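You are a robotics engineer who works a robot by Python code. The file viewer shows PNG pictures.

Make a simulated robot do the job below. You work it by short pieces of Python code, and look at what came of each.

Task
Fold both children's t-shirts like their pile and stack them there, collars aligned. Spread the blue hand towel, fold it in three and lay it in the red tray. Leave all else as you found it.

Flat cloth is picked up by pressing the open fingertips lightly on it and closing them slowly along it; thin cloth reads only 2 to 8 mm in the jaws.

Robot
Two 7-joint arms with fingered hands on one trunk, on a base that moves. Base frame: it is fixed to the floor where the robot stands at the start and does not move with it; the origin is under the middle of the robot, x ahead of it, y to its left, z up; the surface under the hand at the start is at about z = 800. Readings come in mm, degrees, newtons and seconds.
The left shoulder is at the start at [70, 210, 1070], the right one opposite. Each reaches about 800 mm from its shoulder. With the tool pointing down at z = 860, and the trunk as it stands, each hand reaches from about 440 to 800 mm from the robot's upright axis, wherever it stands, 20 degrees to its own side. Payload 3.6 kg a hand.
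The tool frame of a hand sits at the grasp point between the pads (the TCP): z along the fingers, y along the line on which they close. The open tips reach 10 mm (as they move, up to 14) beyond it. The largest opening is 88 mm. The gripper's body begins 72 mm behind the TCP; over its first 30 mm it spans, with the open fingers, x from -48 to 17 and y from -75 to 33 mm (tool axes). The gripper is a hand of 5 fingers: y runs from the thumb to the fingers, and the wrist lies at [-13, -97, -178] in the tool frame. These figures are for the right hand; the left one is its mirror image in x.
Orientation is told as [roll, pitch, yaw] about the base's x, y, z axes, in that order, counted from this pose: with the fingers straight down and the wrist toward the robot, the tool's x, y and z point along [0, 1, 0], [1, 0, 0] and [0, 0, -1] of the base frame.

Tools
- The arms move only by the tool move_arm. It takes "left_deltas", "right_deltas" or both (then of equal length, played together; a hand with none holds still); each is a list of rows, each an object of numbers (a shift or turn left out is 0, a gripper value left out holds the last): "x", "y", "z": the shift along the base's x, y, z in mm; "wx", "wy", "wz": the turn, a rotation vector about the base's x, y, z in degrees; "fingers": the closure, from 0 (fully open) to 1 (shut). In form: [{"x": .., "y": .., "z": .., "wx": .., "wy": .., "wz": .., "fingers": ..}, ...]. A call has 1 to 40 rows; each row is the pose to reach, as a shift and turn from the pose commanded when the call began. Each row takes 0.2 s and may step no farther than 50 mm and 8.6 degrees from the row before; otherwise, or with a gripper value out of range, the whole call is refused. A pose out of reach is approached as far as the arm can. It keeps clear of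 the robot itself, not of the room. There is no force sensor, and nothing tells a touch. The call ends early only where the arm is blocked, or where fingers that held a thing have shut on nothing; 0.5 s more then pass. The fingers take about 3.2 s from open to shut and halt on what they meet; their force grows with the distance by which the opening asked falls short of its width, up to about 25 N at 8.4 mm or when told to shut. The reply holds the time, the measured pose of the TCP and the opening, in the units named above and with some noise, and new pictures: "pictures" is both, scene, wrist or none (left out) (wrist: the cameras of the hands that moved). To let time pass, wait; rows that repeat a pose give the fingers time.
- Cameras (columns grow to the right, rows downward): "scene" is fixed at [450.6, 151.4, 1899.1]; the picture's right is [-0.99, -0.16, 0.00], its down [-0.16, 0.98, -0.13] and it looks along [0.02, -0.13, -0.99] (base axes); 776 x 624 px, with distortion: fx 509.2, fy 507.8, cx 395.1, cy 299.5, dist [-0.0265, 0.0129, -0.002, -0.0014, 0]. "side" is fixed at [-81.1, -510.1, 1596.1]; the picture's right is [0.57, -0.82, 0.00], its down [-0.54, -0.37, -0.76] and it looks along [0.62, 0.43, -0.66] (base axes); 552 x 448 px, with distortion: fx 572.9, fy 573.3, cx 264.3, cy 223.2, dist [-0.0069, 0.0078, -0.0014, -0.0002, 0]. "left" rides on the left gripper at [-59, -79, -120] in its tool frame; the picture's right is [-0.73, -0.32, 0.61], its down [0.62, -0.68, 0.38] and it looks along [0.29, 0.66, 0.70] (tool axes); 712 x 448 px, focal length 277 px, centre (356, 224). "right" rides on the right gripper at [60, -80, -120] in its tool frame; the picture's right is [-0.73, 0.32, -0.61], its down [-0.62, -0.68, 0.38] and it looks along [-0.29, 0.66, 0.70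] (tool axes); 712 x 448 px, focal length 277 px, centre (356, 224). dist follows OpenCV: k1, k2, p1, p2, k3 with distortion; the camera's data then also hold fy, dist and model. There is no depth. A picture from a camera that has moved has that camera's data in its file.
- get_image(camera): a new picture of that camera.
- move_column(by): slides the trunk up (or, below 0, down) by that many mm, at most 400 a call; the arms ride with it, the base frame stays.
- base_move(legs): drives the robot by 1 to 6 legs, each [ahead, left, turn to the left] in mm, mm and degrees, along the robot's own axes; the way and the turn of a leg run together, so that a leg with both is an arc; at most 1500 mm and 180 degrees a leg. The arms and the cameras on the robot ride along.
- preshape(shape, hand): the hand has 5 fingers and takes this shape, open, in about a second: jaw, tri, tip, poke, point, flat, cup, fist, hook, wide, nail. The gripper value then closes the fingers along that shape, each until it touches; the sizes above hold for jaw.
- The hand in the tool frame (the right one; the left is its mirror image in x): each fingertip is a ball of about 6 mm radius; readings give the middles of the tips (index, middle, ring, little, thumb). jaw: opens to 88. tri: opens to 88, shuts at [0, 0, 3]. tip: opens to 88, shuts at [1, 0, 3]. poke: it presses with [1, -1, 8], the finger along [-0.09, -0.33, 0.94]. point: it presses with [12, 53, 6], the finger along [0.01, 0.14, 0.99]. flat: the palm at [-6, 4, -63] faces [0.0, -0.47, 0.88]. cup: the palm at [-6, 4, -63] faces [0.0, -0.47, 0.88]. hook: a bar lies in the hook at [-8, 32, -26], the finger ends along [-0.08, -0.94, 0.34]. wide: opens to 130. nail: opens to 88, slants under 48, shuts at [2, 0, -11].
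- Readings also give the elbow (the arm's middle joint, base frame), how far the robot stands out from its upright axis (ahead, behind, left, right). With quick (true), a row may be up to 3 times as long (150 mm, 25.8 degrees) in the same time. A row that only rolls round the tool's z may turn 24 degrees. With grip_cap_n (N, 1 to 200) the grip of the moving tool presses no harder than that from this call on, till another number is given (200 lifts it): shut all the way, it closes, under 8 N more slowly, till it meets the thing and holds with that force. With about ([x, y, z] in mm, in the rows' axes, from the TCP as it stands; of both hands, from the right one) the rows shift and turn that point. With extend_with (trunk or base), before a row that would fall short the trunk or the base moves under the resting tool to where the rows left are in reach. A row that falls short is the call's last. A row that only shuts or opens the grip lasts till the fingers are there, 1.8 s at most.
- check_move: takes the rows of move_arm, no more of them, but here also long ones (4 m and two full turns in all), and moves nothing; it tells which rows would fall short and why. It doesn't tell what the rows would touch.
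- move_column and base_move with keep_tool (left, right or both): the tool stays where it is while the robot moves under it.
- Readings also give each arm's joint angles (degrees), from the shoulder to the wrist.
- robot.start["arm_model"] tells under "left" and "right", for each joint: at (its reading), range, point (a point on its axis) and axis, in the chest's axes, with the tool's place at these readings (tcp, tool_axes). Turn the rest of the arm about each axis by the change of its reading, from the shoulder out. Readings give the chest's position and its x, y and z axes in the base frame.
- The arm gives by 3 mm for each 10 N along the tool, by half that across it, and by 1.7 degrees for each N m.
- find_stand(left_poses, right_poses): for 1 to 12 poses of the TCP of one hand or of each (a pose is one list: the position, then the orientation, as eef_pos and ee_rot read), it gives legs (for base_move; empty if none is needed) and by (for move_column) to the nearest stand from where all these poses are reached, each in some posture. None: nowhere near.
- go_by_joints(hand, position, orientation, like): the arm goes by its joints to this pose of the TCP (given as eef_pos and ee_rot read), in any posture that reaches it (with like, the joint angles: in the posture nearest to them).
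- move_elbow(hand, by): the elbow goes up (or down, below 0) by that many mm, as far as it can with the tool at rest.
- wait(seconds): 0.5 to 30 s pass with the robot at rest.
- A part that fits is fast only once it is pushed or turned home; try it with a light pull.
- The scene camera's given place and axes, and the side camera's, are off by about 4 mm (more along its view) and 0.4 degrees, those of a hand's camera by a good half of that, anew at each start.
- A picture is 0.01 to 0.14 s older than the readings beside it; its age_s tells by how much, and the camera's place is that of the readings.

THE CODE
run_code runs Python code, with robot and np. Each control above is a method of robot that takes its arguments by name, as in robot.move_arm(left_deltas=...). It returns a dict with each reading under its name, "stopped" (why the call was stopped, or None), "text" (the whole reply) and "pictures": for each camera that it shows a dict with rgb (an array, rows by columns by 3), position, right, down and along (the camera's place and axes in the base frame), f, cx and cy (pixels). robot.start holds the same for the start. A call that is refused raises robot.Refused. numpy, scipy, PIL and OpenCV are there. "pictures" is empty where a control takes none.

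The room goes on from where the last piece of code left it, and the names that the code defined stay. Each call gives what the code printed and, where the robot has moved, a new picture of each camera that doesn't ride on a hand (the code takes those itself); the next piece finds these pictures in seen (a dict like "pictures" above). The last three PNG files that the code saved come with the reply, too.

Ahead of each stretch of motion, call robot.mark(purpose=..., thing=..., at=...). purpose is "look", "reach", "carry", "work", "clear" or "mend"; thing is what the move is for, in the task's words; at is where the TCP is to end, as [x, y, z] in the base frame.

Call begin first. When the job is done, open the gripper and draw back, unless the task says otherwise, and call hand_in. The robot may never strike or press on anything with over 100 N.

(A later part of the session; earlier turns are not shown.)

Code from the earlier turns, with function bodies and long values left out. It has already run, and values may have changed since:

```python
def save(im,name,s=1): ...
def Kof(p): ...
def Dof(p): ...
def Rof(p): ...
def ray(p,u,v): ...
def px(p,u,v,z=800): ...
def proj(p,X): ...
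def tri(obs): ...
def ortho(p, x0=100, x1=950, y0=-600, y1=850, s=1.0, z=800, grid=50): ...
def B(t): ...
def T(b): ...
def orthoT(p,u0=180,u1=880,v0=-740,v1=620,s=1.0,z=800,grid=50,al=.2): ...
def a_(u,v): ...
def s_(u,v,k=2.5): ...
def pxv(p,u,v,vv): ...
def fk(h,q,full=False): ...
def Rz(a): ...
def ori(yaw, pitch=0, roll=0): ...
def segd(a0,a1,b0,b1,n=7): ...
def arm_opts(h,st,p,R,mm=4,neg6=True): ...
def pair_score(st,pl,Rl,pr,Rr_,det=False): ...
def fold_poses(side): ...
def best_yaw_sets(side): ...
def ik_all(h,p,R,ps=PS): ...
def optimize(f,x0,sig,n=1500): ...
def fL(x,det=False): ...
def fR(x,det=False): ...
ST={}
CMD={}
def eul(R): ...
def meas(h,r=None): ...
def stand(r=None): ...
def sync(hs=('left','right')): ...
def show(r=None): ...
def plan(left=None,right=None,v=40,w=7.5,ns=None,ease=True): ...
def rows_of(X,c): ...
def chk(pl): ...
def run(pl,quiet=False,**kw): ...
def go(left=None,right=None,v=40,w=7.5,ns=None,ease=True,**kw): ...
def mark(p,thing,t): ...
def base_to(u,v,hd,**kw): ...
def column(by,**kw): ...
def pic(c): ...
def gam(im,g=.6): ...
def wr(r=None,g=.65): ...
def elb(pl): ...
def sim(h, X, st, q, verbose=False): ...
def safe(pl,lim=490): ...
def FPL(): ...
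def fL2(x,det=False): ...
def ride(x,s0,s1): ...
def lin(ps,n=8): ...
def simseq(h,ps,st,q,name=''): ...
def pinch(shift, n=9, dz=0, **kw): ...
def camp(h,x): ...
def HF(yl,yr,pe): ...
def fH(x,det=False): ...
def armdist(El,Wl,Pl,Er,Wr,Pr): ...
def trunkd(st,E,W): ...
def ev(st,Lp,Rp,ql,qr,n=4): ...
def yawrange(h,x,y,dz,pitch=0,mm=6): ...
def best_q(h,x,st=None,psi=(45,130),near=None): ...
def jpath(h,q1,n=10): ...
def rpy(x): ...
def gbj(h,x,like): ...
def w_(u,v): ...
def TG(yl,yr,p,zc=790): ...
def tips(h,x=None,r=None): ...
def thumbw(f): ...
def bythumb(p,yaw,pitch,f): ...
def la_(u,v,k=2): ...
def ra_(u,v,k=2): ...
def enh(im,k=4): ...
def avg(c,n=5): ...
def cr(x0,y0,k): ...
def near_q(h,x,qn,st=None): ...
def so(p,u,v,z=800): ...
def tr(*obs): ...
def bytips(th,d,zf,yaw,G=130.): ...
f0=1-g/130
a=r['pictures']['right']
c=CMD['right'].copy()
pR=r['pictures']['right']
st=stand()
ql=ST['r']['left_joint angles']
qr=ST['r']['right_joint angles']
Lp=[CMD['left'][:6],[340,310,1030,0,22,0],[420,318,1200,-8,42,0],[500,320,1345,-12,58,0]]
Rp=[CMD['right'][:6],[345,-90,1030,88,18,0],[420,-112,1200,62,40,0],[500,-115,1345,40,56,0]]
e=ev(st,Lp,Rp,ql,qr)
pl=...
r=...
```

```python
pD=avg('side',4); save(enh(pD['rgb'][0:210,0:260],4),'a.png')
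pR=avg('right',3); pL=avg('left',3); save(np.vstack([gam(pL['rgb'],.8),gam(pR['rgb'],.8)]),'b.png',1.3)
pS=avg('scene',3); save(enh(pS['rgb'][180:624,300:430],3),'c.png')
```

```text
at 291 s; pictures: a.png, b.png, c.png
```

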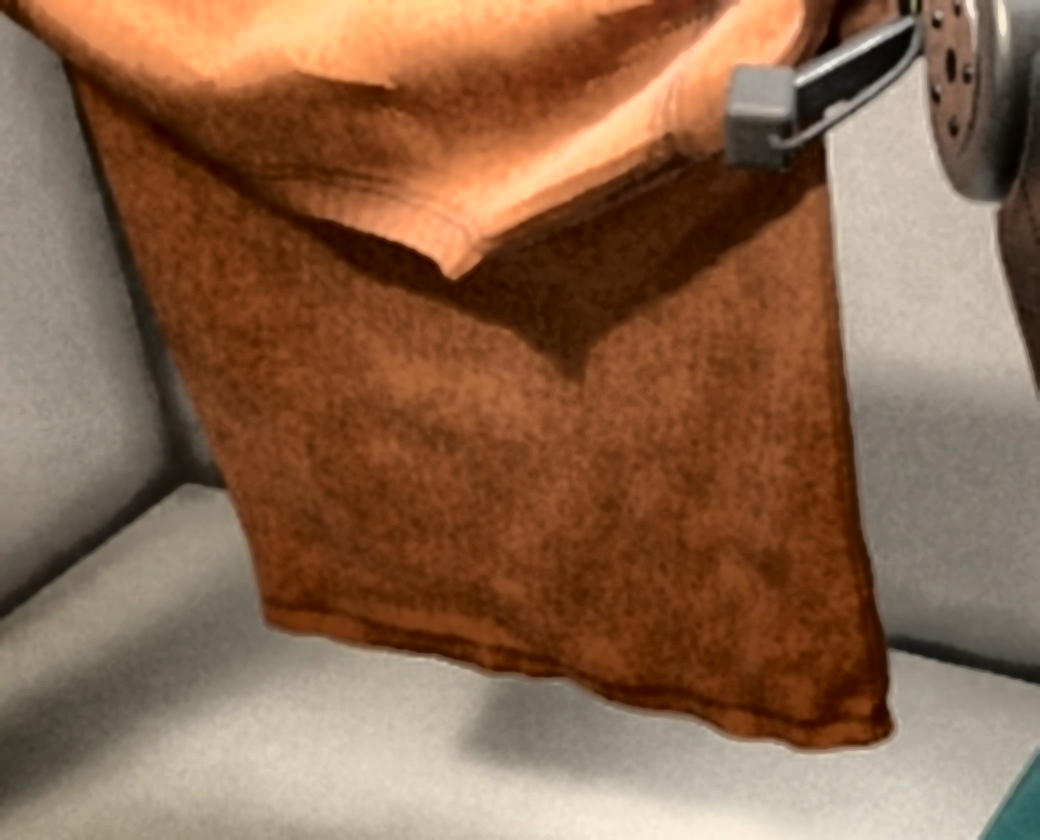

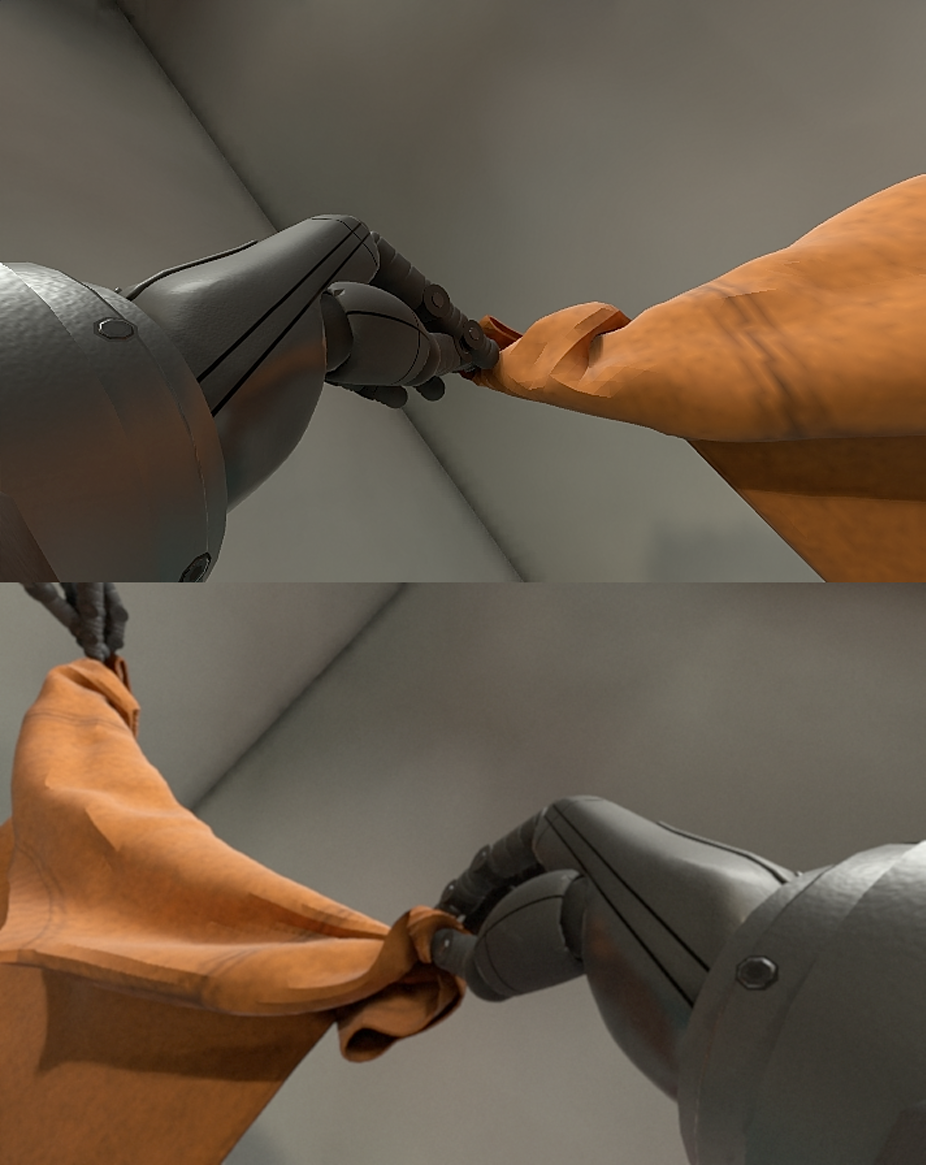

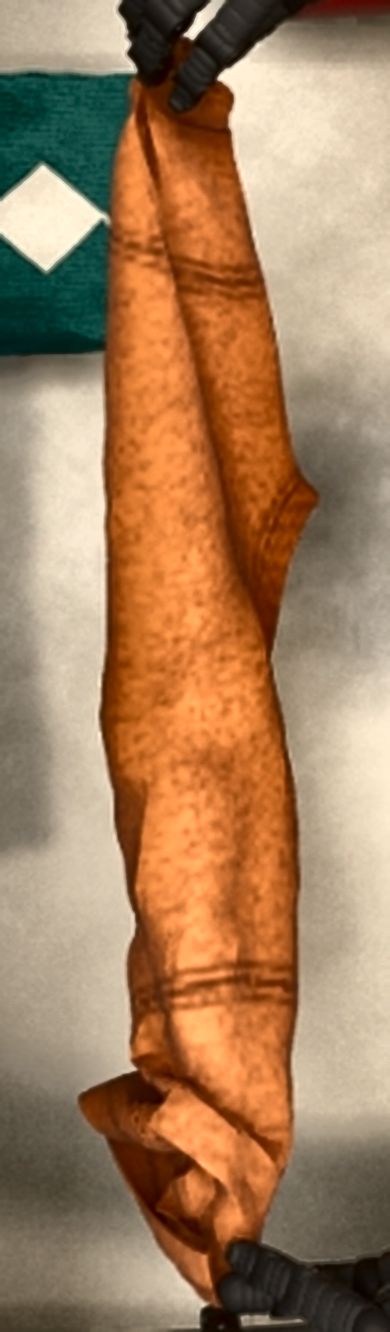

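```python
def pxu(p,u,v,uu):
    o,d=ray(p,u,v); o=T(o);d=T(d); return o+d*(uu-o[0])/d[0]
for nm,(a,b) in dict(hemL=(265,622),hemR=(893,740),hemC=(560,680),flapC=(340,235),flapTip=(452,280),flapR=(640,185),sideL=(70,62)).items():
    print(nm,[pxu(pD,a/4,b/4,uu).round() for uu in (500,515)])
print('neck pt',tr((pD,452/4,280/4),(pS,300+317/3,180+497/3)))
```

```text
hemL [array([500., 204., 987.]), array([515., 219., 974.])]
hemR [array([ 500., -124., 1013.]), array([ 515., -116., 1000.])]
hemC [array([500.,  41., 998.]), array([515.,  53., 985.])]
flapC [array([ 500.,  110., 1196.]), array([ 515.,  123., 1187.])]
flapTip [array([ 500.,   60., 1186.]), array([ 515.,   72., 1177.])]
flapR [array([ 500.,  -33., 1241.]), array([ 515.,  -23., 1233.])]
sideL [array([ 500.,  226., 1248.]), array([ 515.,  242., 1241.])]
neck pt (array([ 456.2,   24.5, 1212.7]), [0.6, 0.6])
at 291 s; pictures: none, as the robot has not moved
```

```python
st=stand(); ql=ST['r']['left_joint angles']; qr=ST['r']['right_joint angles']
L2=[[715,326,1270,-4,50,0],[738,326,1190,-4,44,0],[695,326,1135,-4,38,0],[565,326,1030,-2,26,0],[455,326,950,0,16,0],[400,326,915,2,12,0]]
R2=[[715,-100,1245,35,46,0],[740,-100,1162,35,40,0],[705,-100,1112,40,35,0],[585,-100,1015,58,22,0],[480,-100,943,78,12,0],[428,-100,915,88,8,0]]
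for u0 in (-60,-40,-20):
    s2=np.array([u0,35,0,st[3]]); la=ride(CMD['left'][:6],st,s2); ra=ride(CMD['right'][:6],st,s2)
    print(u0,ev(s2,[la]+L2+[[385,326,820,4,4,0]],[ra]+R2+[[415,-100,820,100,3,0]],ql,qr))
```

```text
-60 (np.float64(13.890587228052746), {'ml': 20, 'mr': 13, 'wall': 88, 'arm': 389, 'trunk': 122, 'low': 111}, array([-10.39976367,  25.65535977,  -4.64909627, 106.84582142,  11.8151764 , -53.77842805,  19.08352985]), array([ 39.83887166,  32.94420569, -58.55730295,  69.31678264,  93.28966134, -66.58238646, -84.3788033 ]))
-40 (np.float64(15.315582968728421), {'ml': 19, 'mr': 15, 'wall': 88, 'arm': 389, 'trunk': 117, 'low': 112}, array([-14.55986108,  24.85863246,  -2.64226079, 110.15202865,  11.36150076, -53.49850834,  18.31877711]), array([ 36.55802969,  35.52682589, -57.24834814,  75.52423435,  91.44339571, -65.68441703, -81.59705028]))
-20 (np.float64(16.133388401203476), {'ml': 16, 'mr': 16, 'wall': 87, 'arm': 389, 'trunk': 114, 'low': 114}, array([-18.70257486,  23.78164383,  -0.61208492, 113.22892799,  11.01863234, -52.98815949,  17.25436801]), array([ 33.23058779,  37.82454551, -55.87617011,  81.15370262,  89.59720608, -64.8666116 , -79.13694723]))
at 291 s; pictures: none, as the robot has not moved
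```

```python
mark('carry','orange t-shirt',[415,113,915])
base_to(-45,42,0)
pl=plan(left=[p+[1] for p in L2],right=[p+[1] for p in R2],v=[30,26,26,34,34,26],w=8)
if safe(pl):
    r=run(pl); print(r['left_fingertips'],r['right_fingertips']); wr()
    pS=avg('scene',3); save(orthoT(pS,200,850,-200,450,1.7),'a.png')
```

```text
t 292.7 stopped None stand [ -45.    39.3    0.2 1279.6]
  left [ 603.2  296.  1346.1   -0.8   56.2    0.4] err [0. 0. 0.] gap 0.0 q [ 52  36 -18 110  15 -60  30] elb [ 241.  424. 1147.]
  right [ 599.7 -131.4 1346.4   39.7   54.1   -0.1] err [0. 0. 0.] gap 4.4 q [ 80  56 -59  95  93 -22  -7] elb [ 217. -408. 1261.]
left margin 21.0 elbow v 381.0 419.0 z 1009.0 wrist u/v 546.0 317.0 352.0 q [-13.  28.   1. 123.  14. -60.  19.]
right margin 21.0 elbow v -400.0 -281.0 z 1121.0 wrist u/v 592.0 -262.0 -219.0 q [ 43.  46. -59.  90.  99. -59. -64.]
check: 24 rows; every row is in reach
t 299.2 stopped None stand [ -45.    39.3    0.2 1279.3]
  left [400.4 326.  914.5   2.   11.8   0.2] err [ 0.4  0.  -0.5] gap 0.0 q [-11  49 -13 124  10 -56  44] elb [  11.  477. 1070.]
  right [428.7 -99.3 914.4  87.8   7.9  -0.1] err [ 0.7  0.7 -0.6] gap 4.4 q [ 49  49 -68  91 104 -54 -65] elb [ 198. -382. 1141.]
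[[-8.5, -3.2, 2.6], [9.6, 6.9, 6.2], [22.4, -0.9, 0.5], [34.2, 0.5, -9.8], [0.5, 3.9, 0.5]] [[6.1, 7.7, 2.2], [-8.8, 8.9, 5.0], [-22.3, 3.1, -0.1], [-35.6, 4.4, -10.5], [-0.1, -2.2, -0.1]]
at 300 s; pictures: scene, side, w.png, a.png
```

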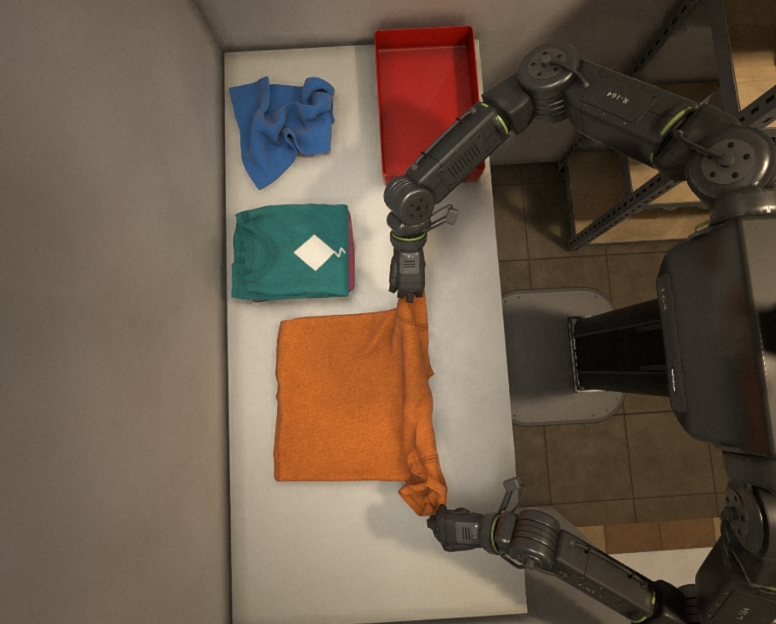

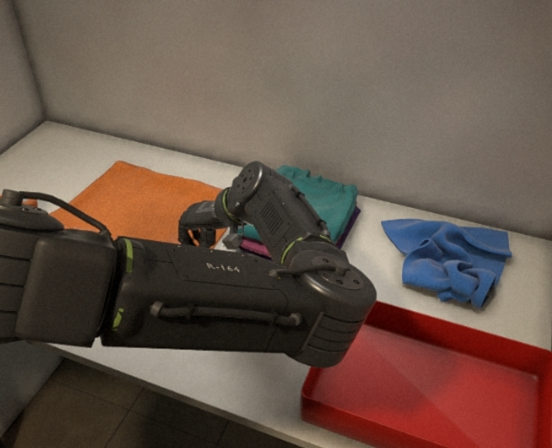

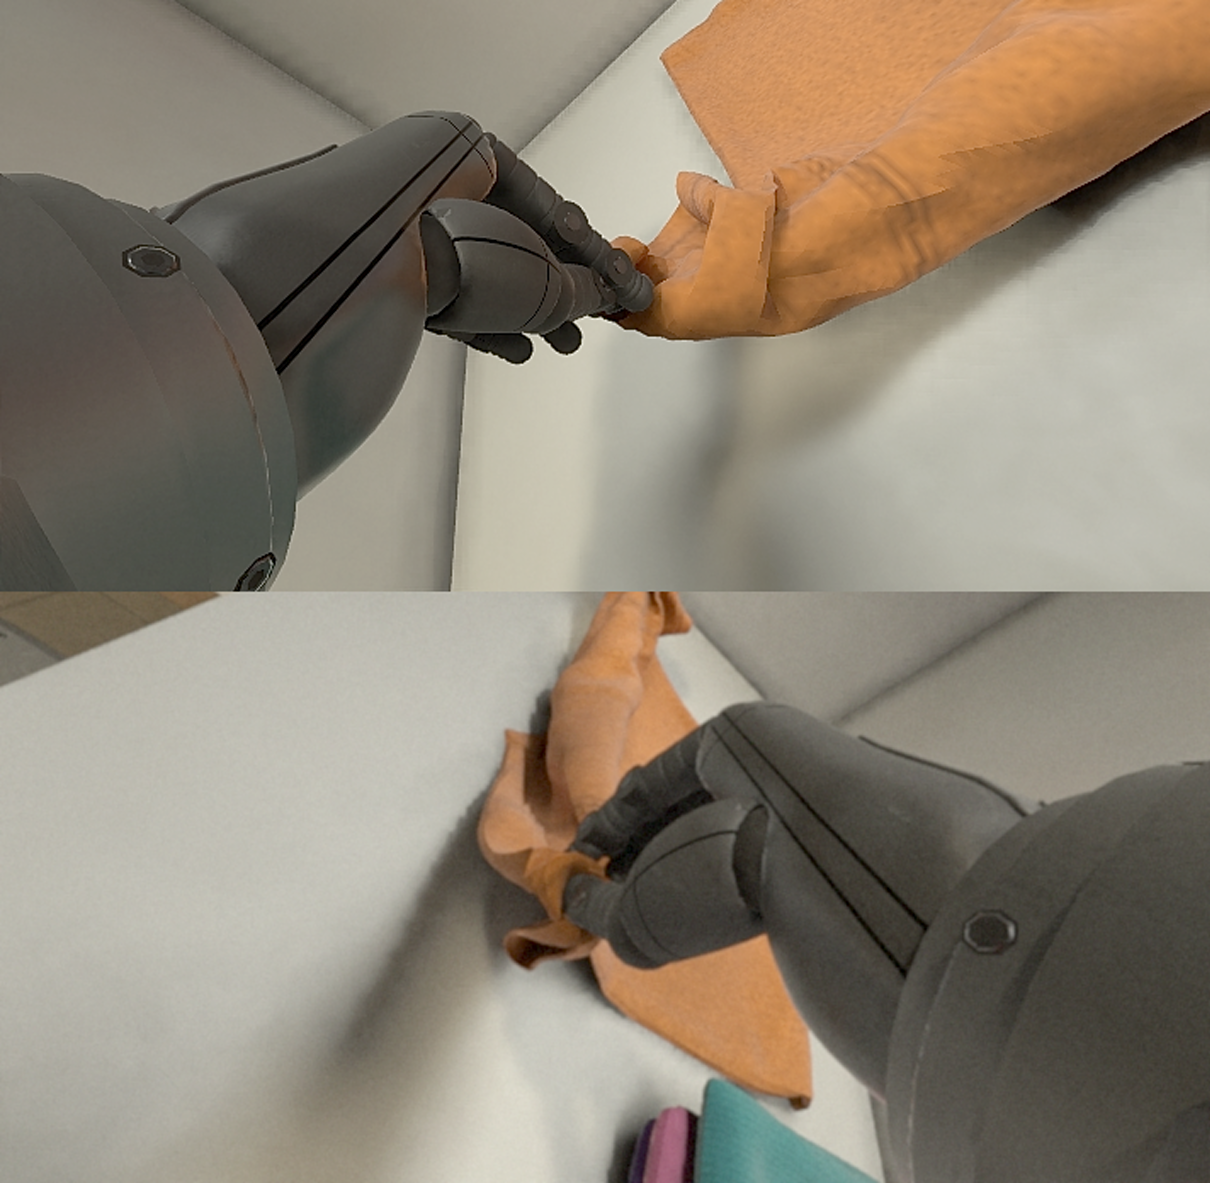

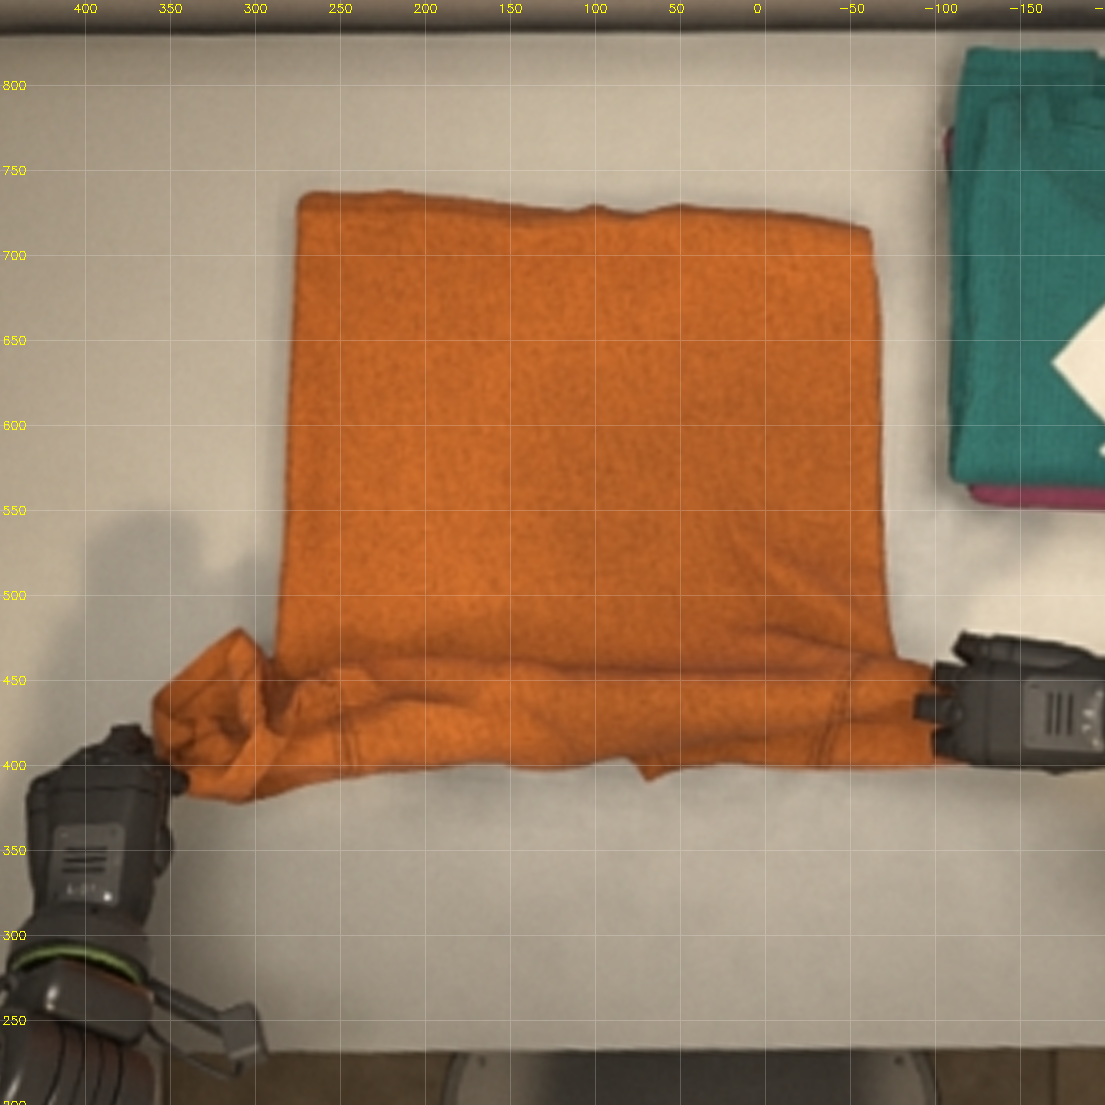

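```python
pR=avg('right',4); pL=avg('left',4)
save(enh(pR['rgb'][0:300,230:450],3),'a.png'); save(enh(pL['rgb'][60:330,340:712],3),'b.png'); save(enh(pS['rgb'][280:530,380:470],4),'c.png')
print('neck',tr((pR,507/1.7,100+(730-592)/1.7),so(pS,391,67)))
```

```text
neck (array([390.4,  67.1, 805.9]), [1.1, 1.1])
at 300 s; pictures: a.png, b.png, c.png
```

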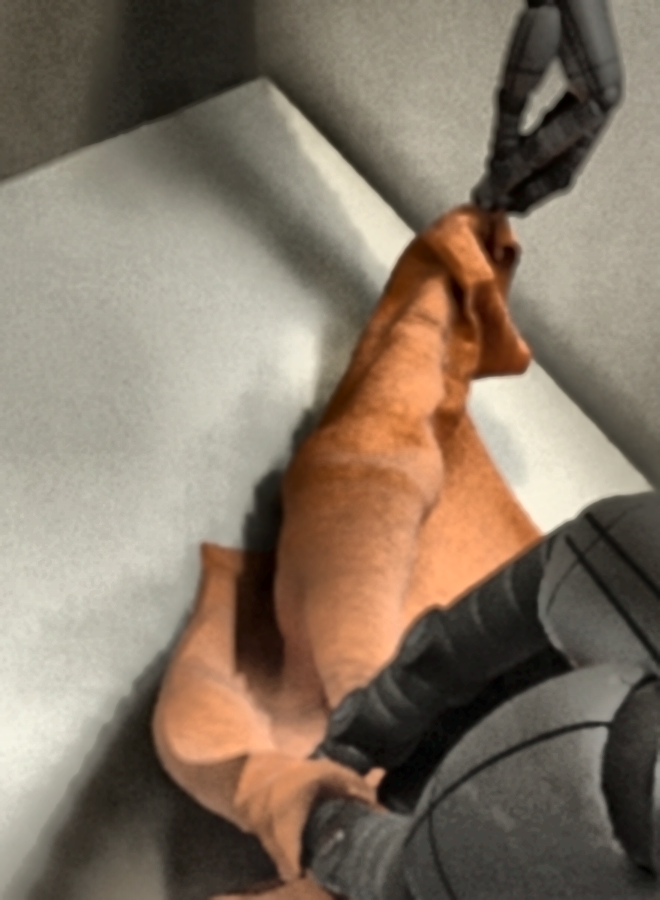

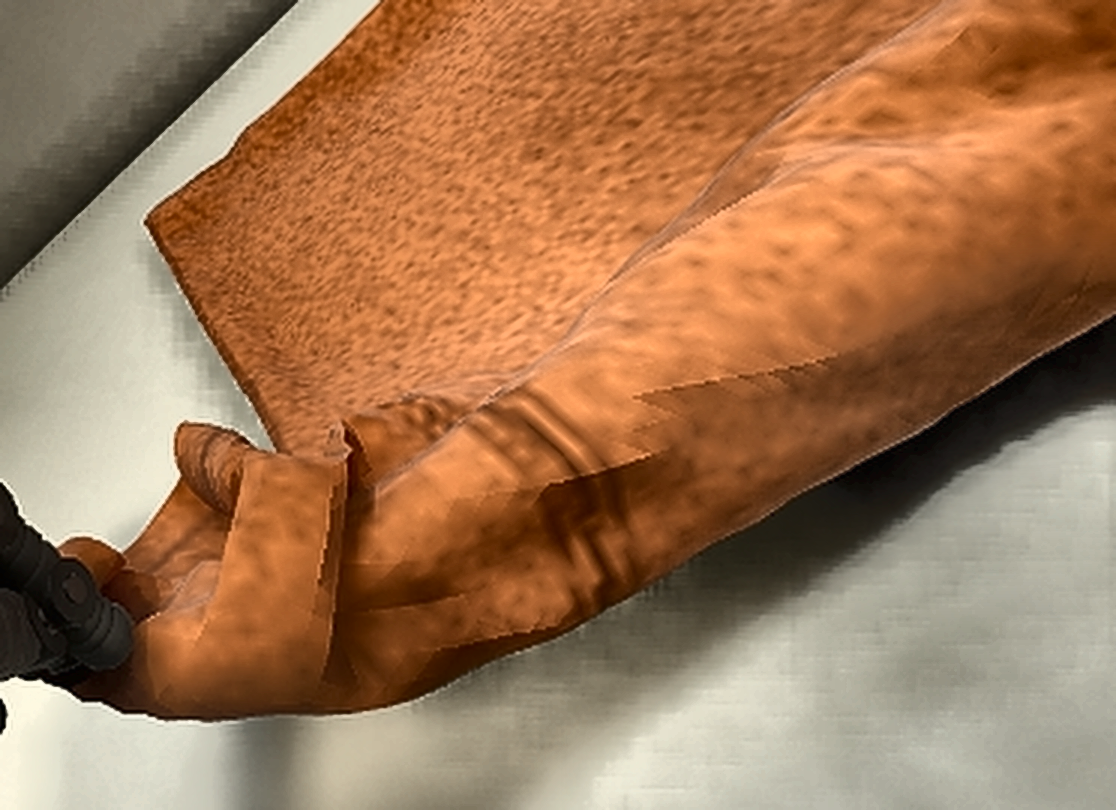

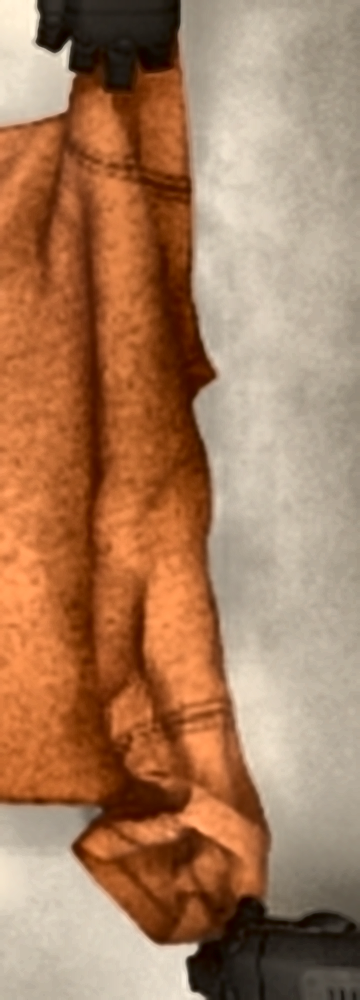

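```python
pl=plan(left=[[392,332,935,2,4,0,1],[425,332,915,2,-2,0,1],[465,332,875,0,-6,0,1]],right=[[415,-102,925,88,6,0,1],[445,-102,905,92,5,0,1],[472,-102,872,95,4,0,1]],v=18,w=6)
if safe(pl):
    mark('work','orange t-shirt',[468,115,873]); r=run(pl); wr()
    pS=avg('scene',3); save(orthoT(pS,200,850,-200,450,1.7),'a.png')
```

```text
left margin 13.0 elbow v 461.0 484.0 z 1073.0 wrist u/v 387.0 337.0 345.0 q [ 19.  46. -32.  98.  33. -64.  31.]
right margin 19.0 elbow v -388.0 -328.0 z 1131.0 wrist u/v 494.0 -220.0 -210.0 q [ 54.  36. -72.  68. 107. -62. -81.]
check: 8 rows; every row is in reach
t 302.4 stopped None stand [ -45.    39.3    0.2 1280.3]
  left [465.8 332.7 874.6   0.1  -6.    0.1] err [ 0.8  0.7 -0.4] gap 0.0 q [ 16  42 -26  99  31 -66  27] elb [ 112.  450. 1061.]
  right [ 473.1 -101.4  871.5   95.1    4.1   -0.1] err [ 1.1  0.6 -0.5] gap 4.4 q [ 53  36 -71  69 106 -62 -80] elb [ 238. -328. 1128.]
at 302 s; pictures: scene, side, w.png, a.png
```

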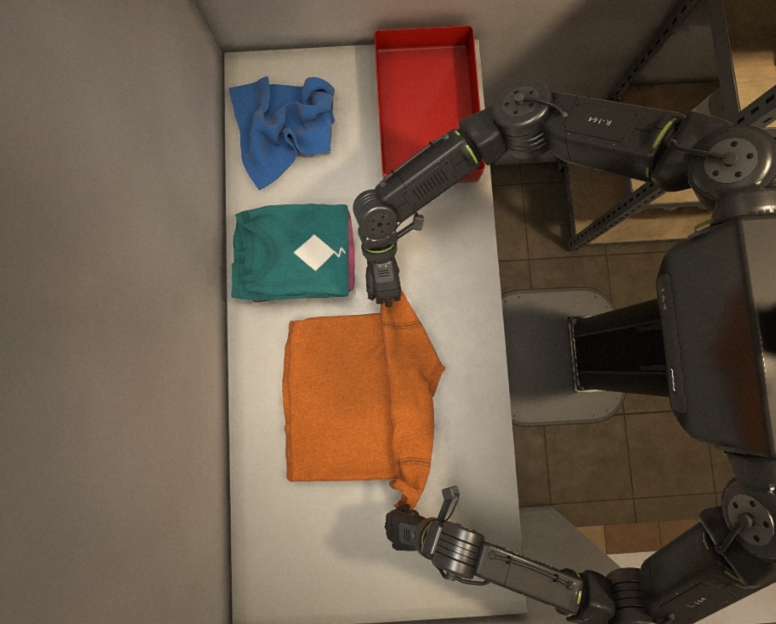

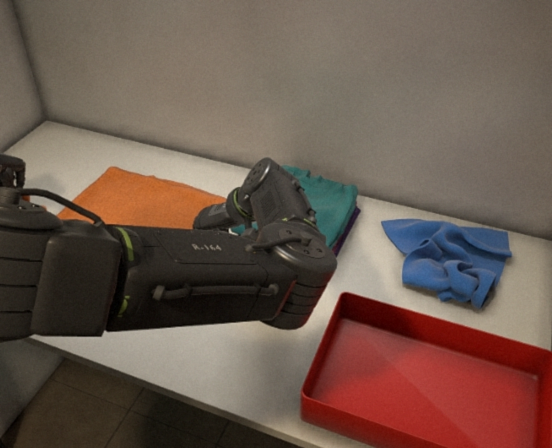

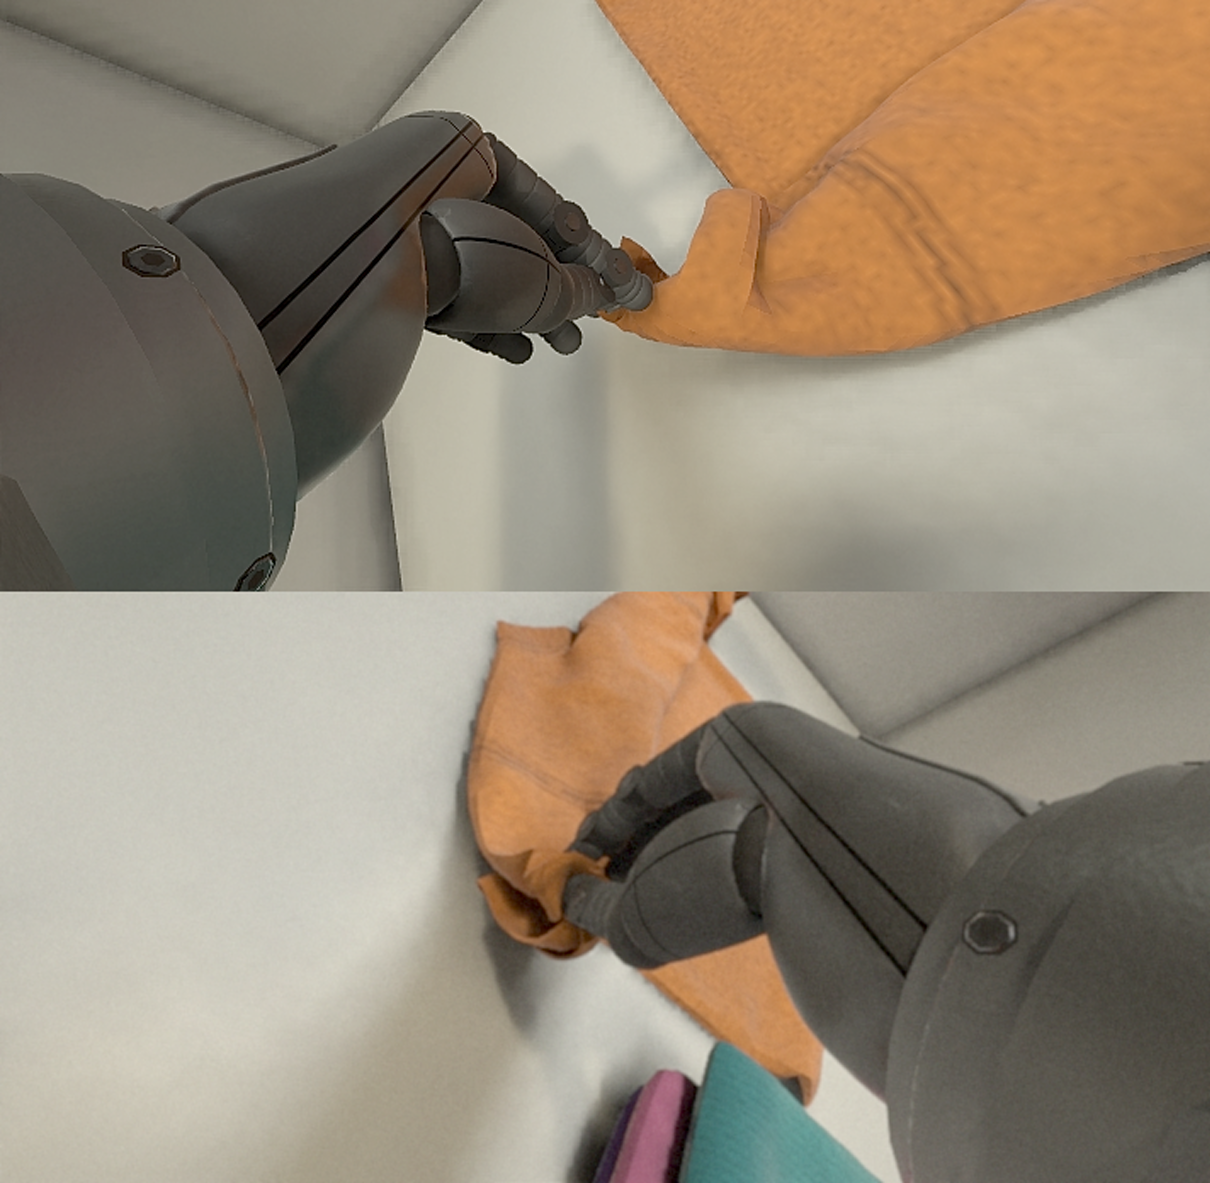

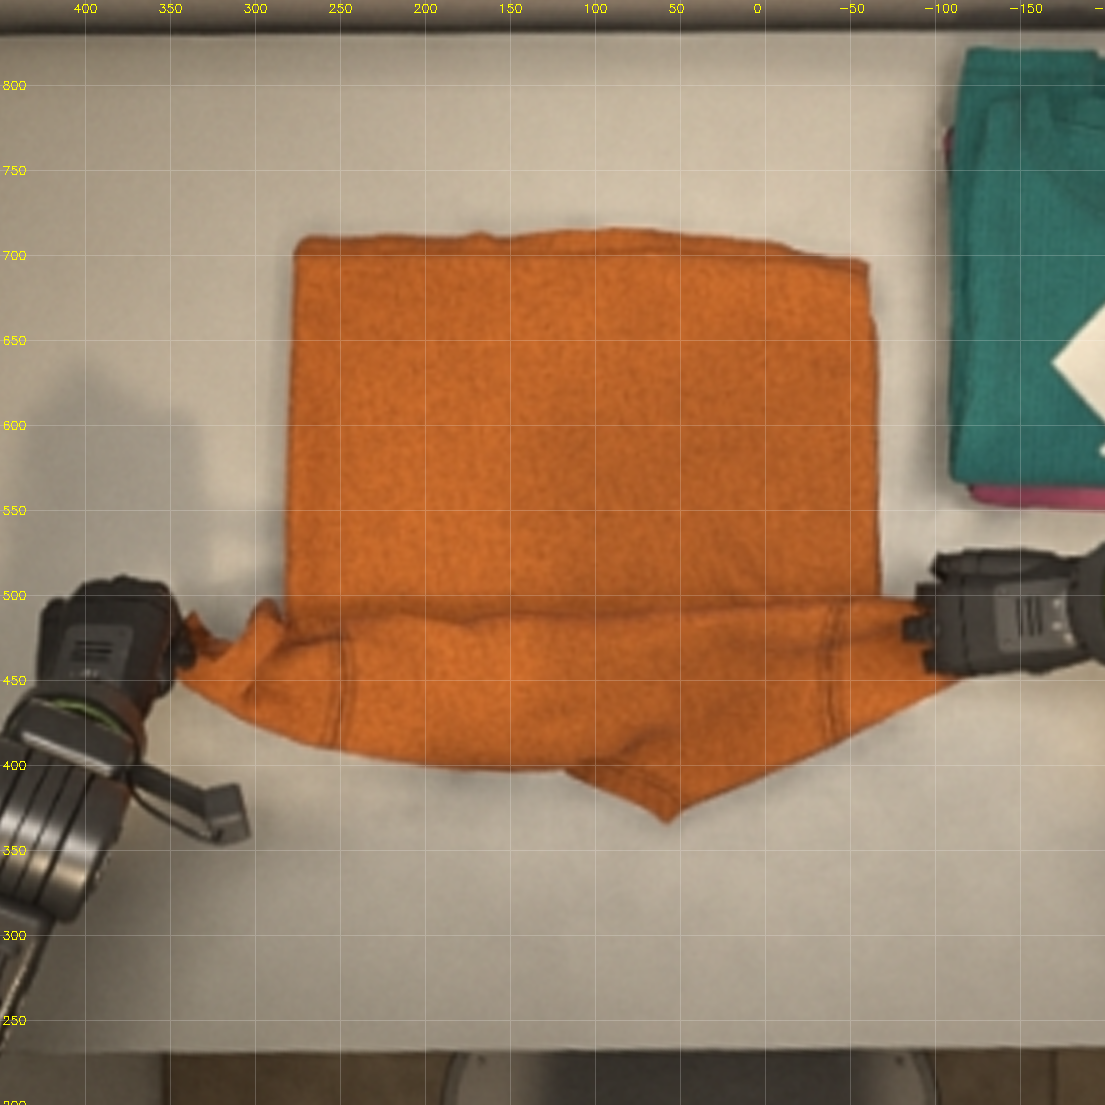

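```python
pl=plan(left=[[490,329,925,0,-2,0,1],[550,322,912,-4,0,0,1],[592,312,872,-10,2,0,1]],right=[[476,-102,885,97,4,0,1],[480,-102,885,100,4,0,1],[482,-102,878,102,4,0,1]],v=20,w=6)
if safe(pl):
    mark('work','orange t-shirt',[592,312,872]); r=run(pl); wr()
    pS=avg('scene',3); save(orthoT(pS,200,850,-200,450,1.7),'a.png')
```

```text
left margin 12.0 elbow v 401.0 454.0 z 1064.0 wrist u/v 493.0 341.0 344.0 q [ 39.  33. -40.  66.  42. -47.   8.]
right margin 12.0 elbow v -328.0 -309.0 z 1133.0 wrist u/v 517.0 -209.0 -206.0 q [ 57.  32. -74.  60. 110. -69. -89.]
check: 10 rows; every row is in reach
t 305.6 stopped None stand [ -45.    39.3    0.2 1280.3]
  left [593.8 311.6 871.9  -9.7   1.8  -0.1] err [ 1.8 -0.4 -0.1] gap 0.0 q [ 36  29 -31  67  38 -51   4] elb [ 204.  389. 1072.]
  right [ 482.6 -101.3  877.8  101.9    4.2    0.1] err [ 0.6  0.7 -0.2] gap 4.4 q [ 55  32 -70  62 107 -70 -88] elb [ 254. -310. 1132.]
at 306 s; pictures: scene, side, w.png, a.png
```

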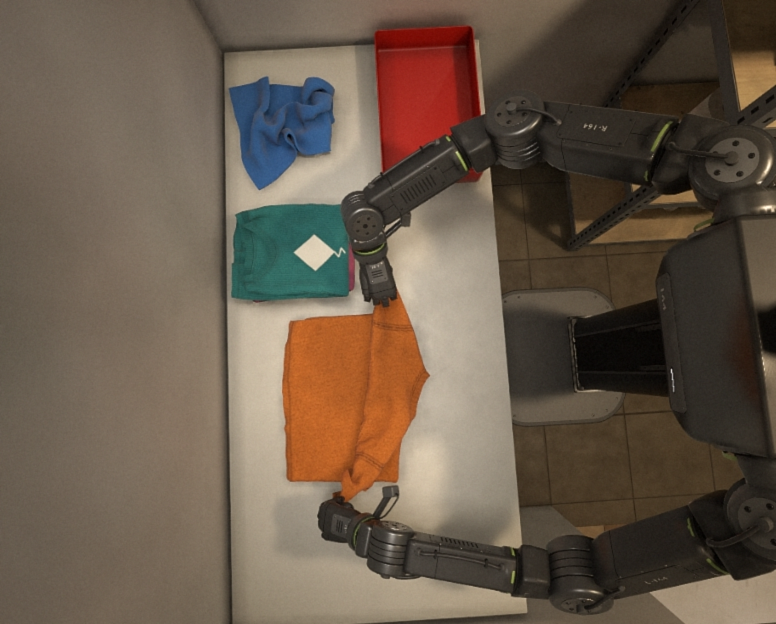

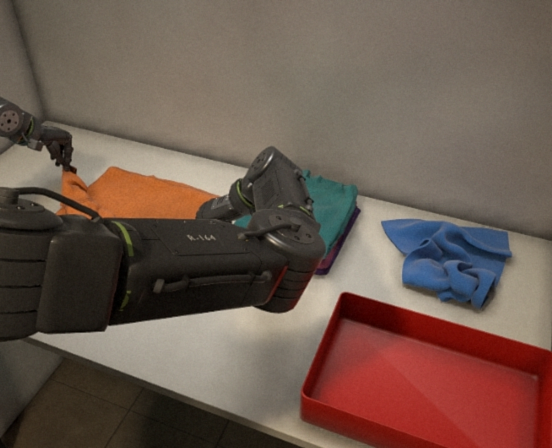

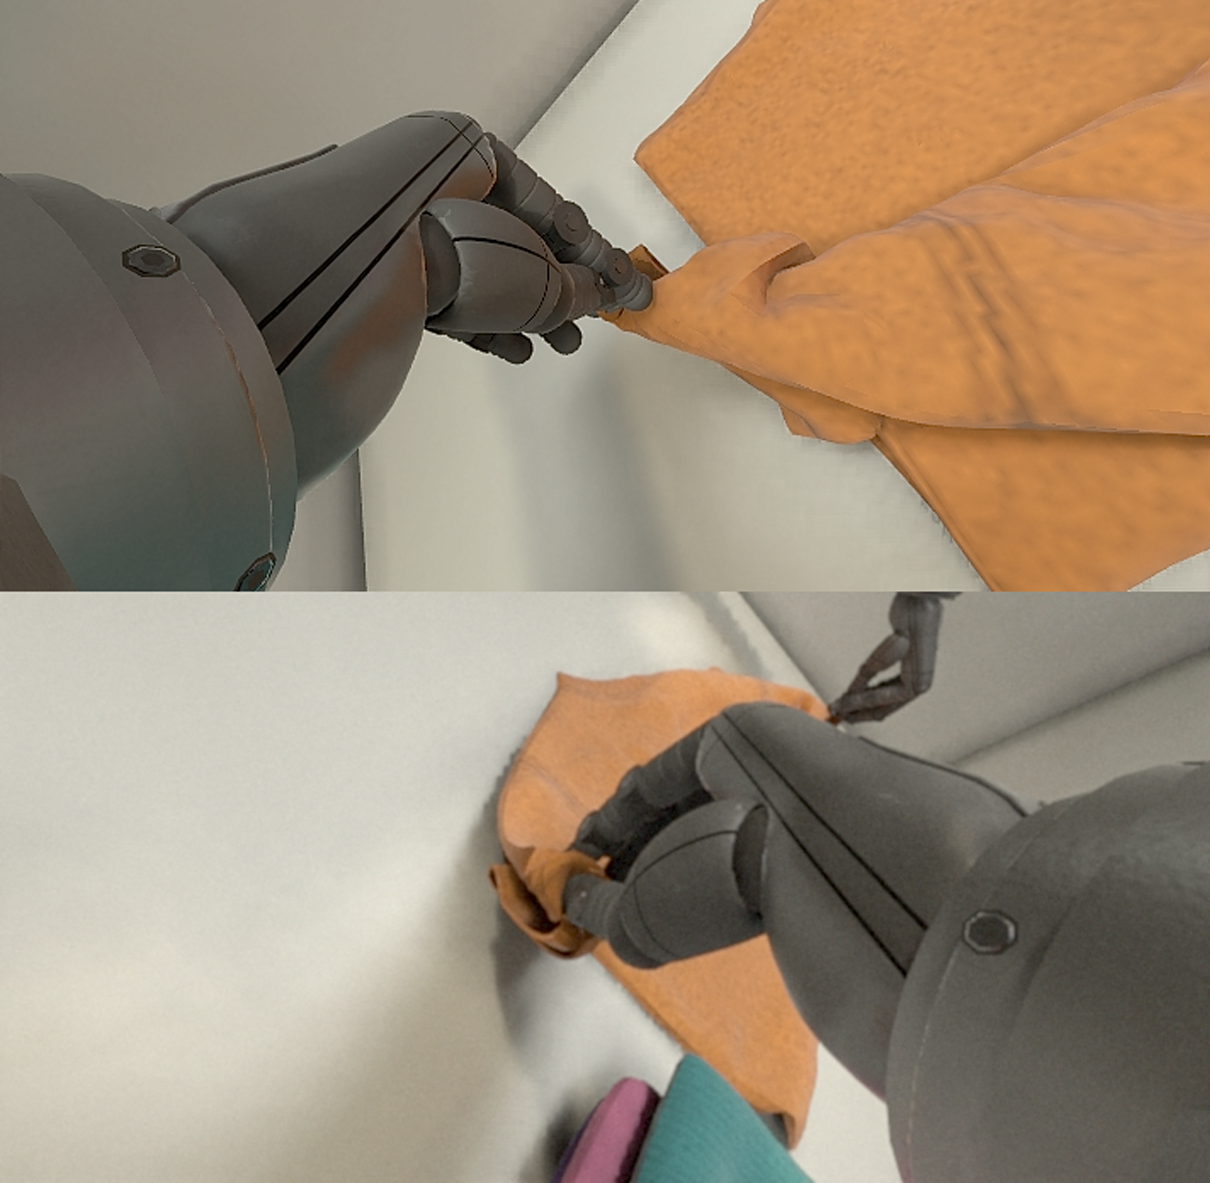

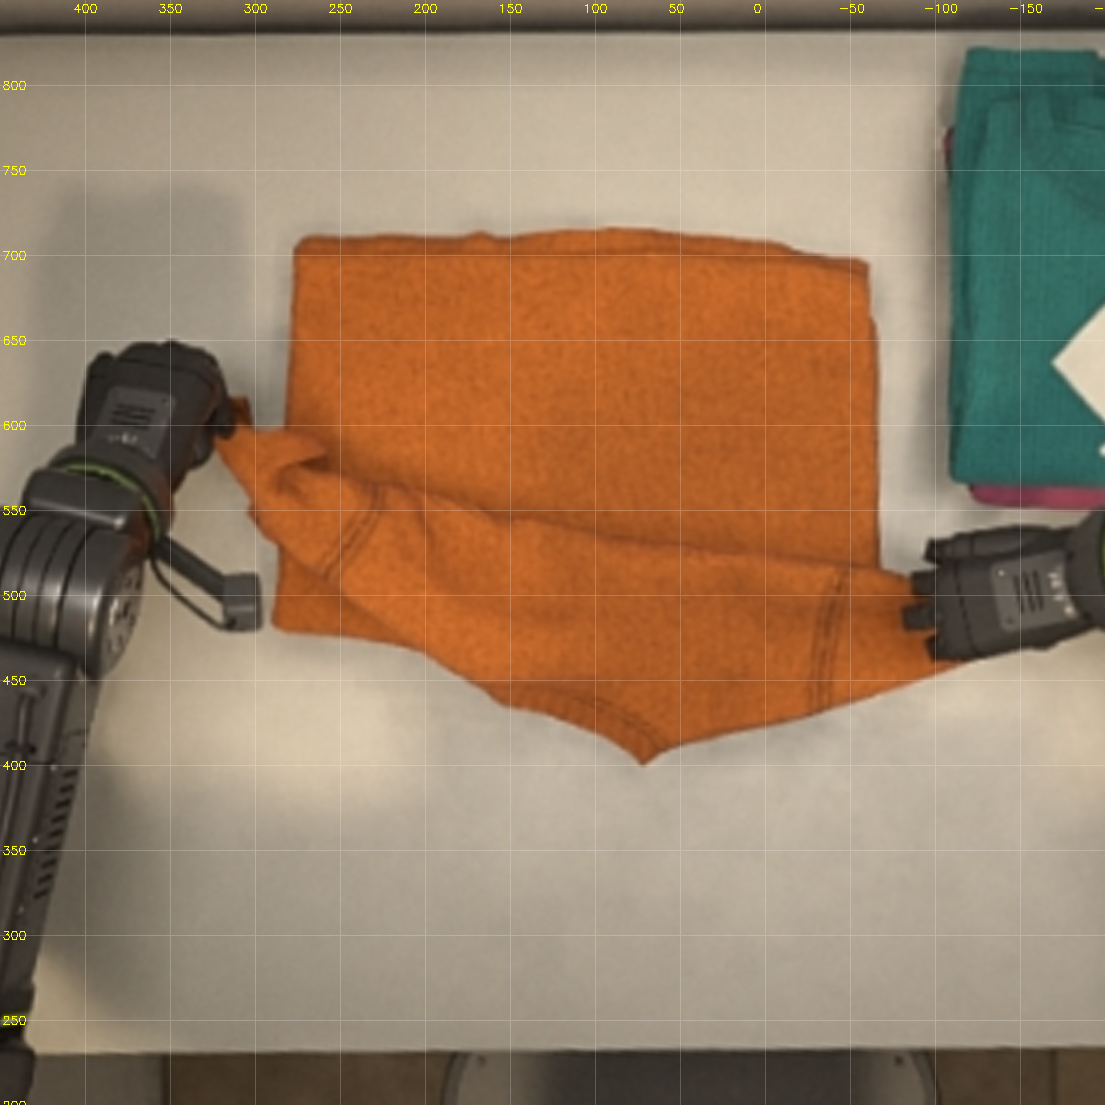

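```python
L3=[[540,320,840,-6,3,0],[400,328,832,0,6,0],[300,326,832,3,14,0],[212,324,832,5,22,0]]
R3=[[470,-104,845,100,4,0],[405,-106,830,100,4,0],[325,-108,830,100,4,0],[248,-110,830,100,4,0]]
print(ev(stand(),[CMD['left']]+L3,[CMD['right']]+R3,ST['r']['left_joint angles'],ST['r']['right_joint angles']))
pl=plan(left=[p+[1] for p in L3],right=[p+[1] for p in R3],v=28,w=6); safe(pl)
s=sim('left',pl['left'],stand(),ST['r']['left_joint angles']); print(s[1][::3].round())
s=sim('right',pl['right'],stand(),ST['r']['right_joint angles']); print(s[1][::3].round())
```

```text
(np.float64(10.264660764230626), {'ml': 10, 'mr': 12, 'wall': 76, 'arm': 380, 'trunk': 78, 'low': 135}, array([-55.73533924,  12.8833545 ,   7.31978506, 124.63993362, -12.66706103, -12.12688874,  29.60997044]), array([ 13.28424948,  56.10042631, -53.44061844, 112.12690419,  83.16577634, -52.97155802, -69.10726827]))
left margin 10.0 elbow v 322.0 424.0 z 1025.0 wrist u/v 480.0 323.0 344.0 q [-56.  13.   7. 125. -13. -12.  30.]
right margin 13.0 elbow v -411.0 -307.0 z 1099.0 wrist u/v 514.0 -215.0 -207.0 q [ 13.  56. -53. 112.  83. -53. -69.]
check: 15 rows; every row is in reach
[[ 194.  394. 1069.]
 [ 117.  415. 1038.]
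 [  28.  424. 1025.]
 [ -72.  406. 1031.]
 [-171.  350. 1062.]]
[[ 256. -308. 1133.]
 [ 239. -316. 1117.]
 [ 211. -343. 1108.]
 [ 168. -376. 1103.]
 [ 115. -402. 1100.]]
at 306 s; pictures: scene, side
```

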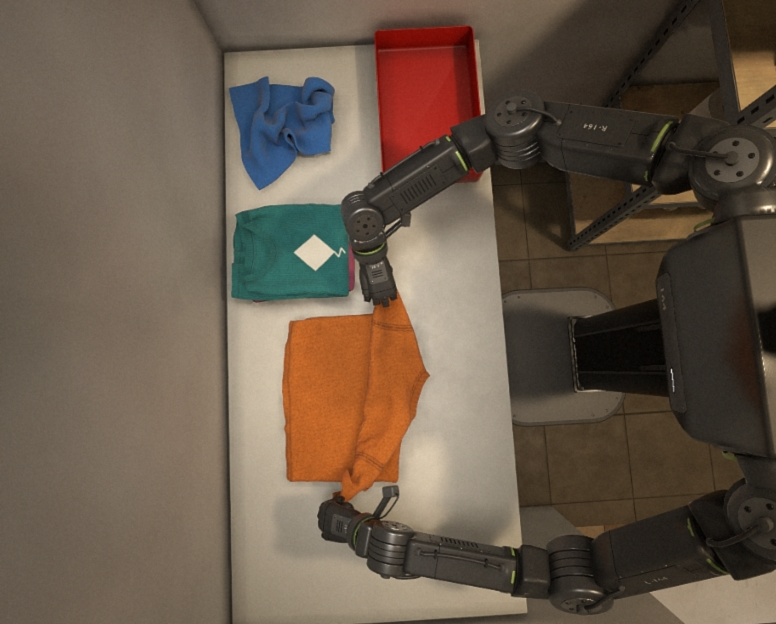

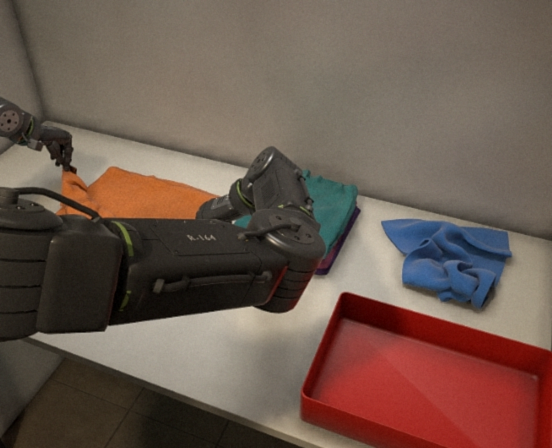

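```python
pl=plan(left=[[540,320,845,-6,3,0,1],[420,330,832,0,4,0,1],[325,334,830,3,8,0,1]],right=[[470,-104,848,100,4,0,1],[420,-108,830,100,4,0,1],[355,-110,828,100,4,0,1]],v=28,w=6)
if safe(pl):
    mark('work','orange t-shirt',[340,112,830]); r=run(pl); wr()
    pS=avg('scene',3); save(orthoT(pS,150,800,-200,450,1.7),'a.png')
```

```text
left margin 25.0 elbow v 395.0 424.0 z 1025.0 wrist u/v 480.0 340.0 344.0 q [-28.  30.  -1. 119.   8. -45.  25.]
right margin 13.0 elbow v -377.0 -309.0 z 1102.0 wrist u/v 514.0 -215.0 -207.0 q [ 35.  47. -65.  91.  96. -57. -78.]
check: 11 rows; every row is in reach
t 309.2 stopped None stand [ -45.    39.3    0.2 1280.5]
  left [326.3 333.5 830.5   2.9   8.   -0.1] err [ 1.3 -0.5  0.5] gap 0.0 q [-27  42  -9 120   2 -44  43] elb [ -58.  452. 1061.]
  right [ 356.2 -110.3  827.1   99.9    4.2    0.2] err [ 1.2 -0.3 -0.9] gap 4.4 q [ 40  49 -73  90 101 -53 -79] elb [ 174. -381. 1115.]
at 309 s; pictures: scene, side, w.png, a.png
```

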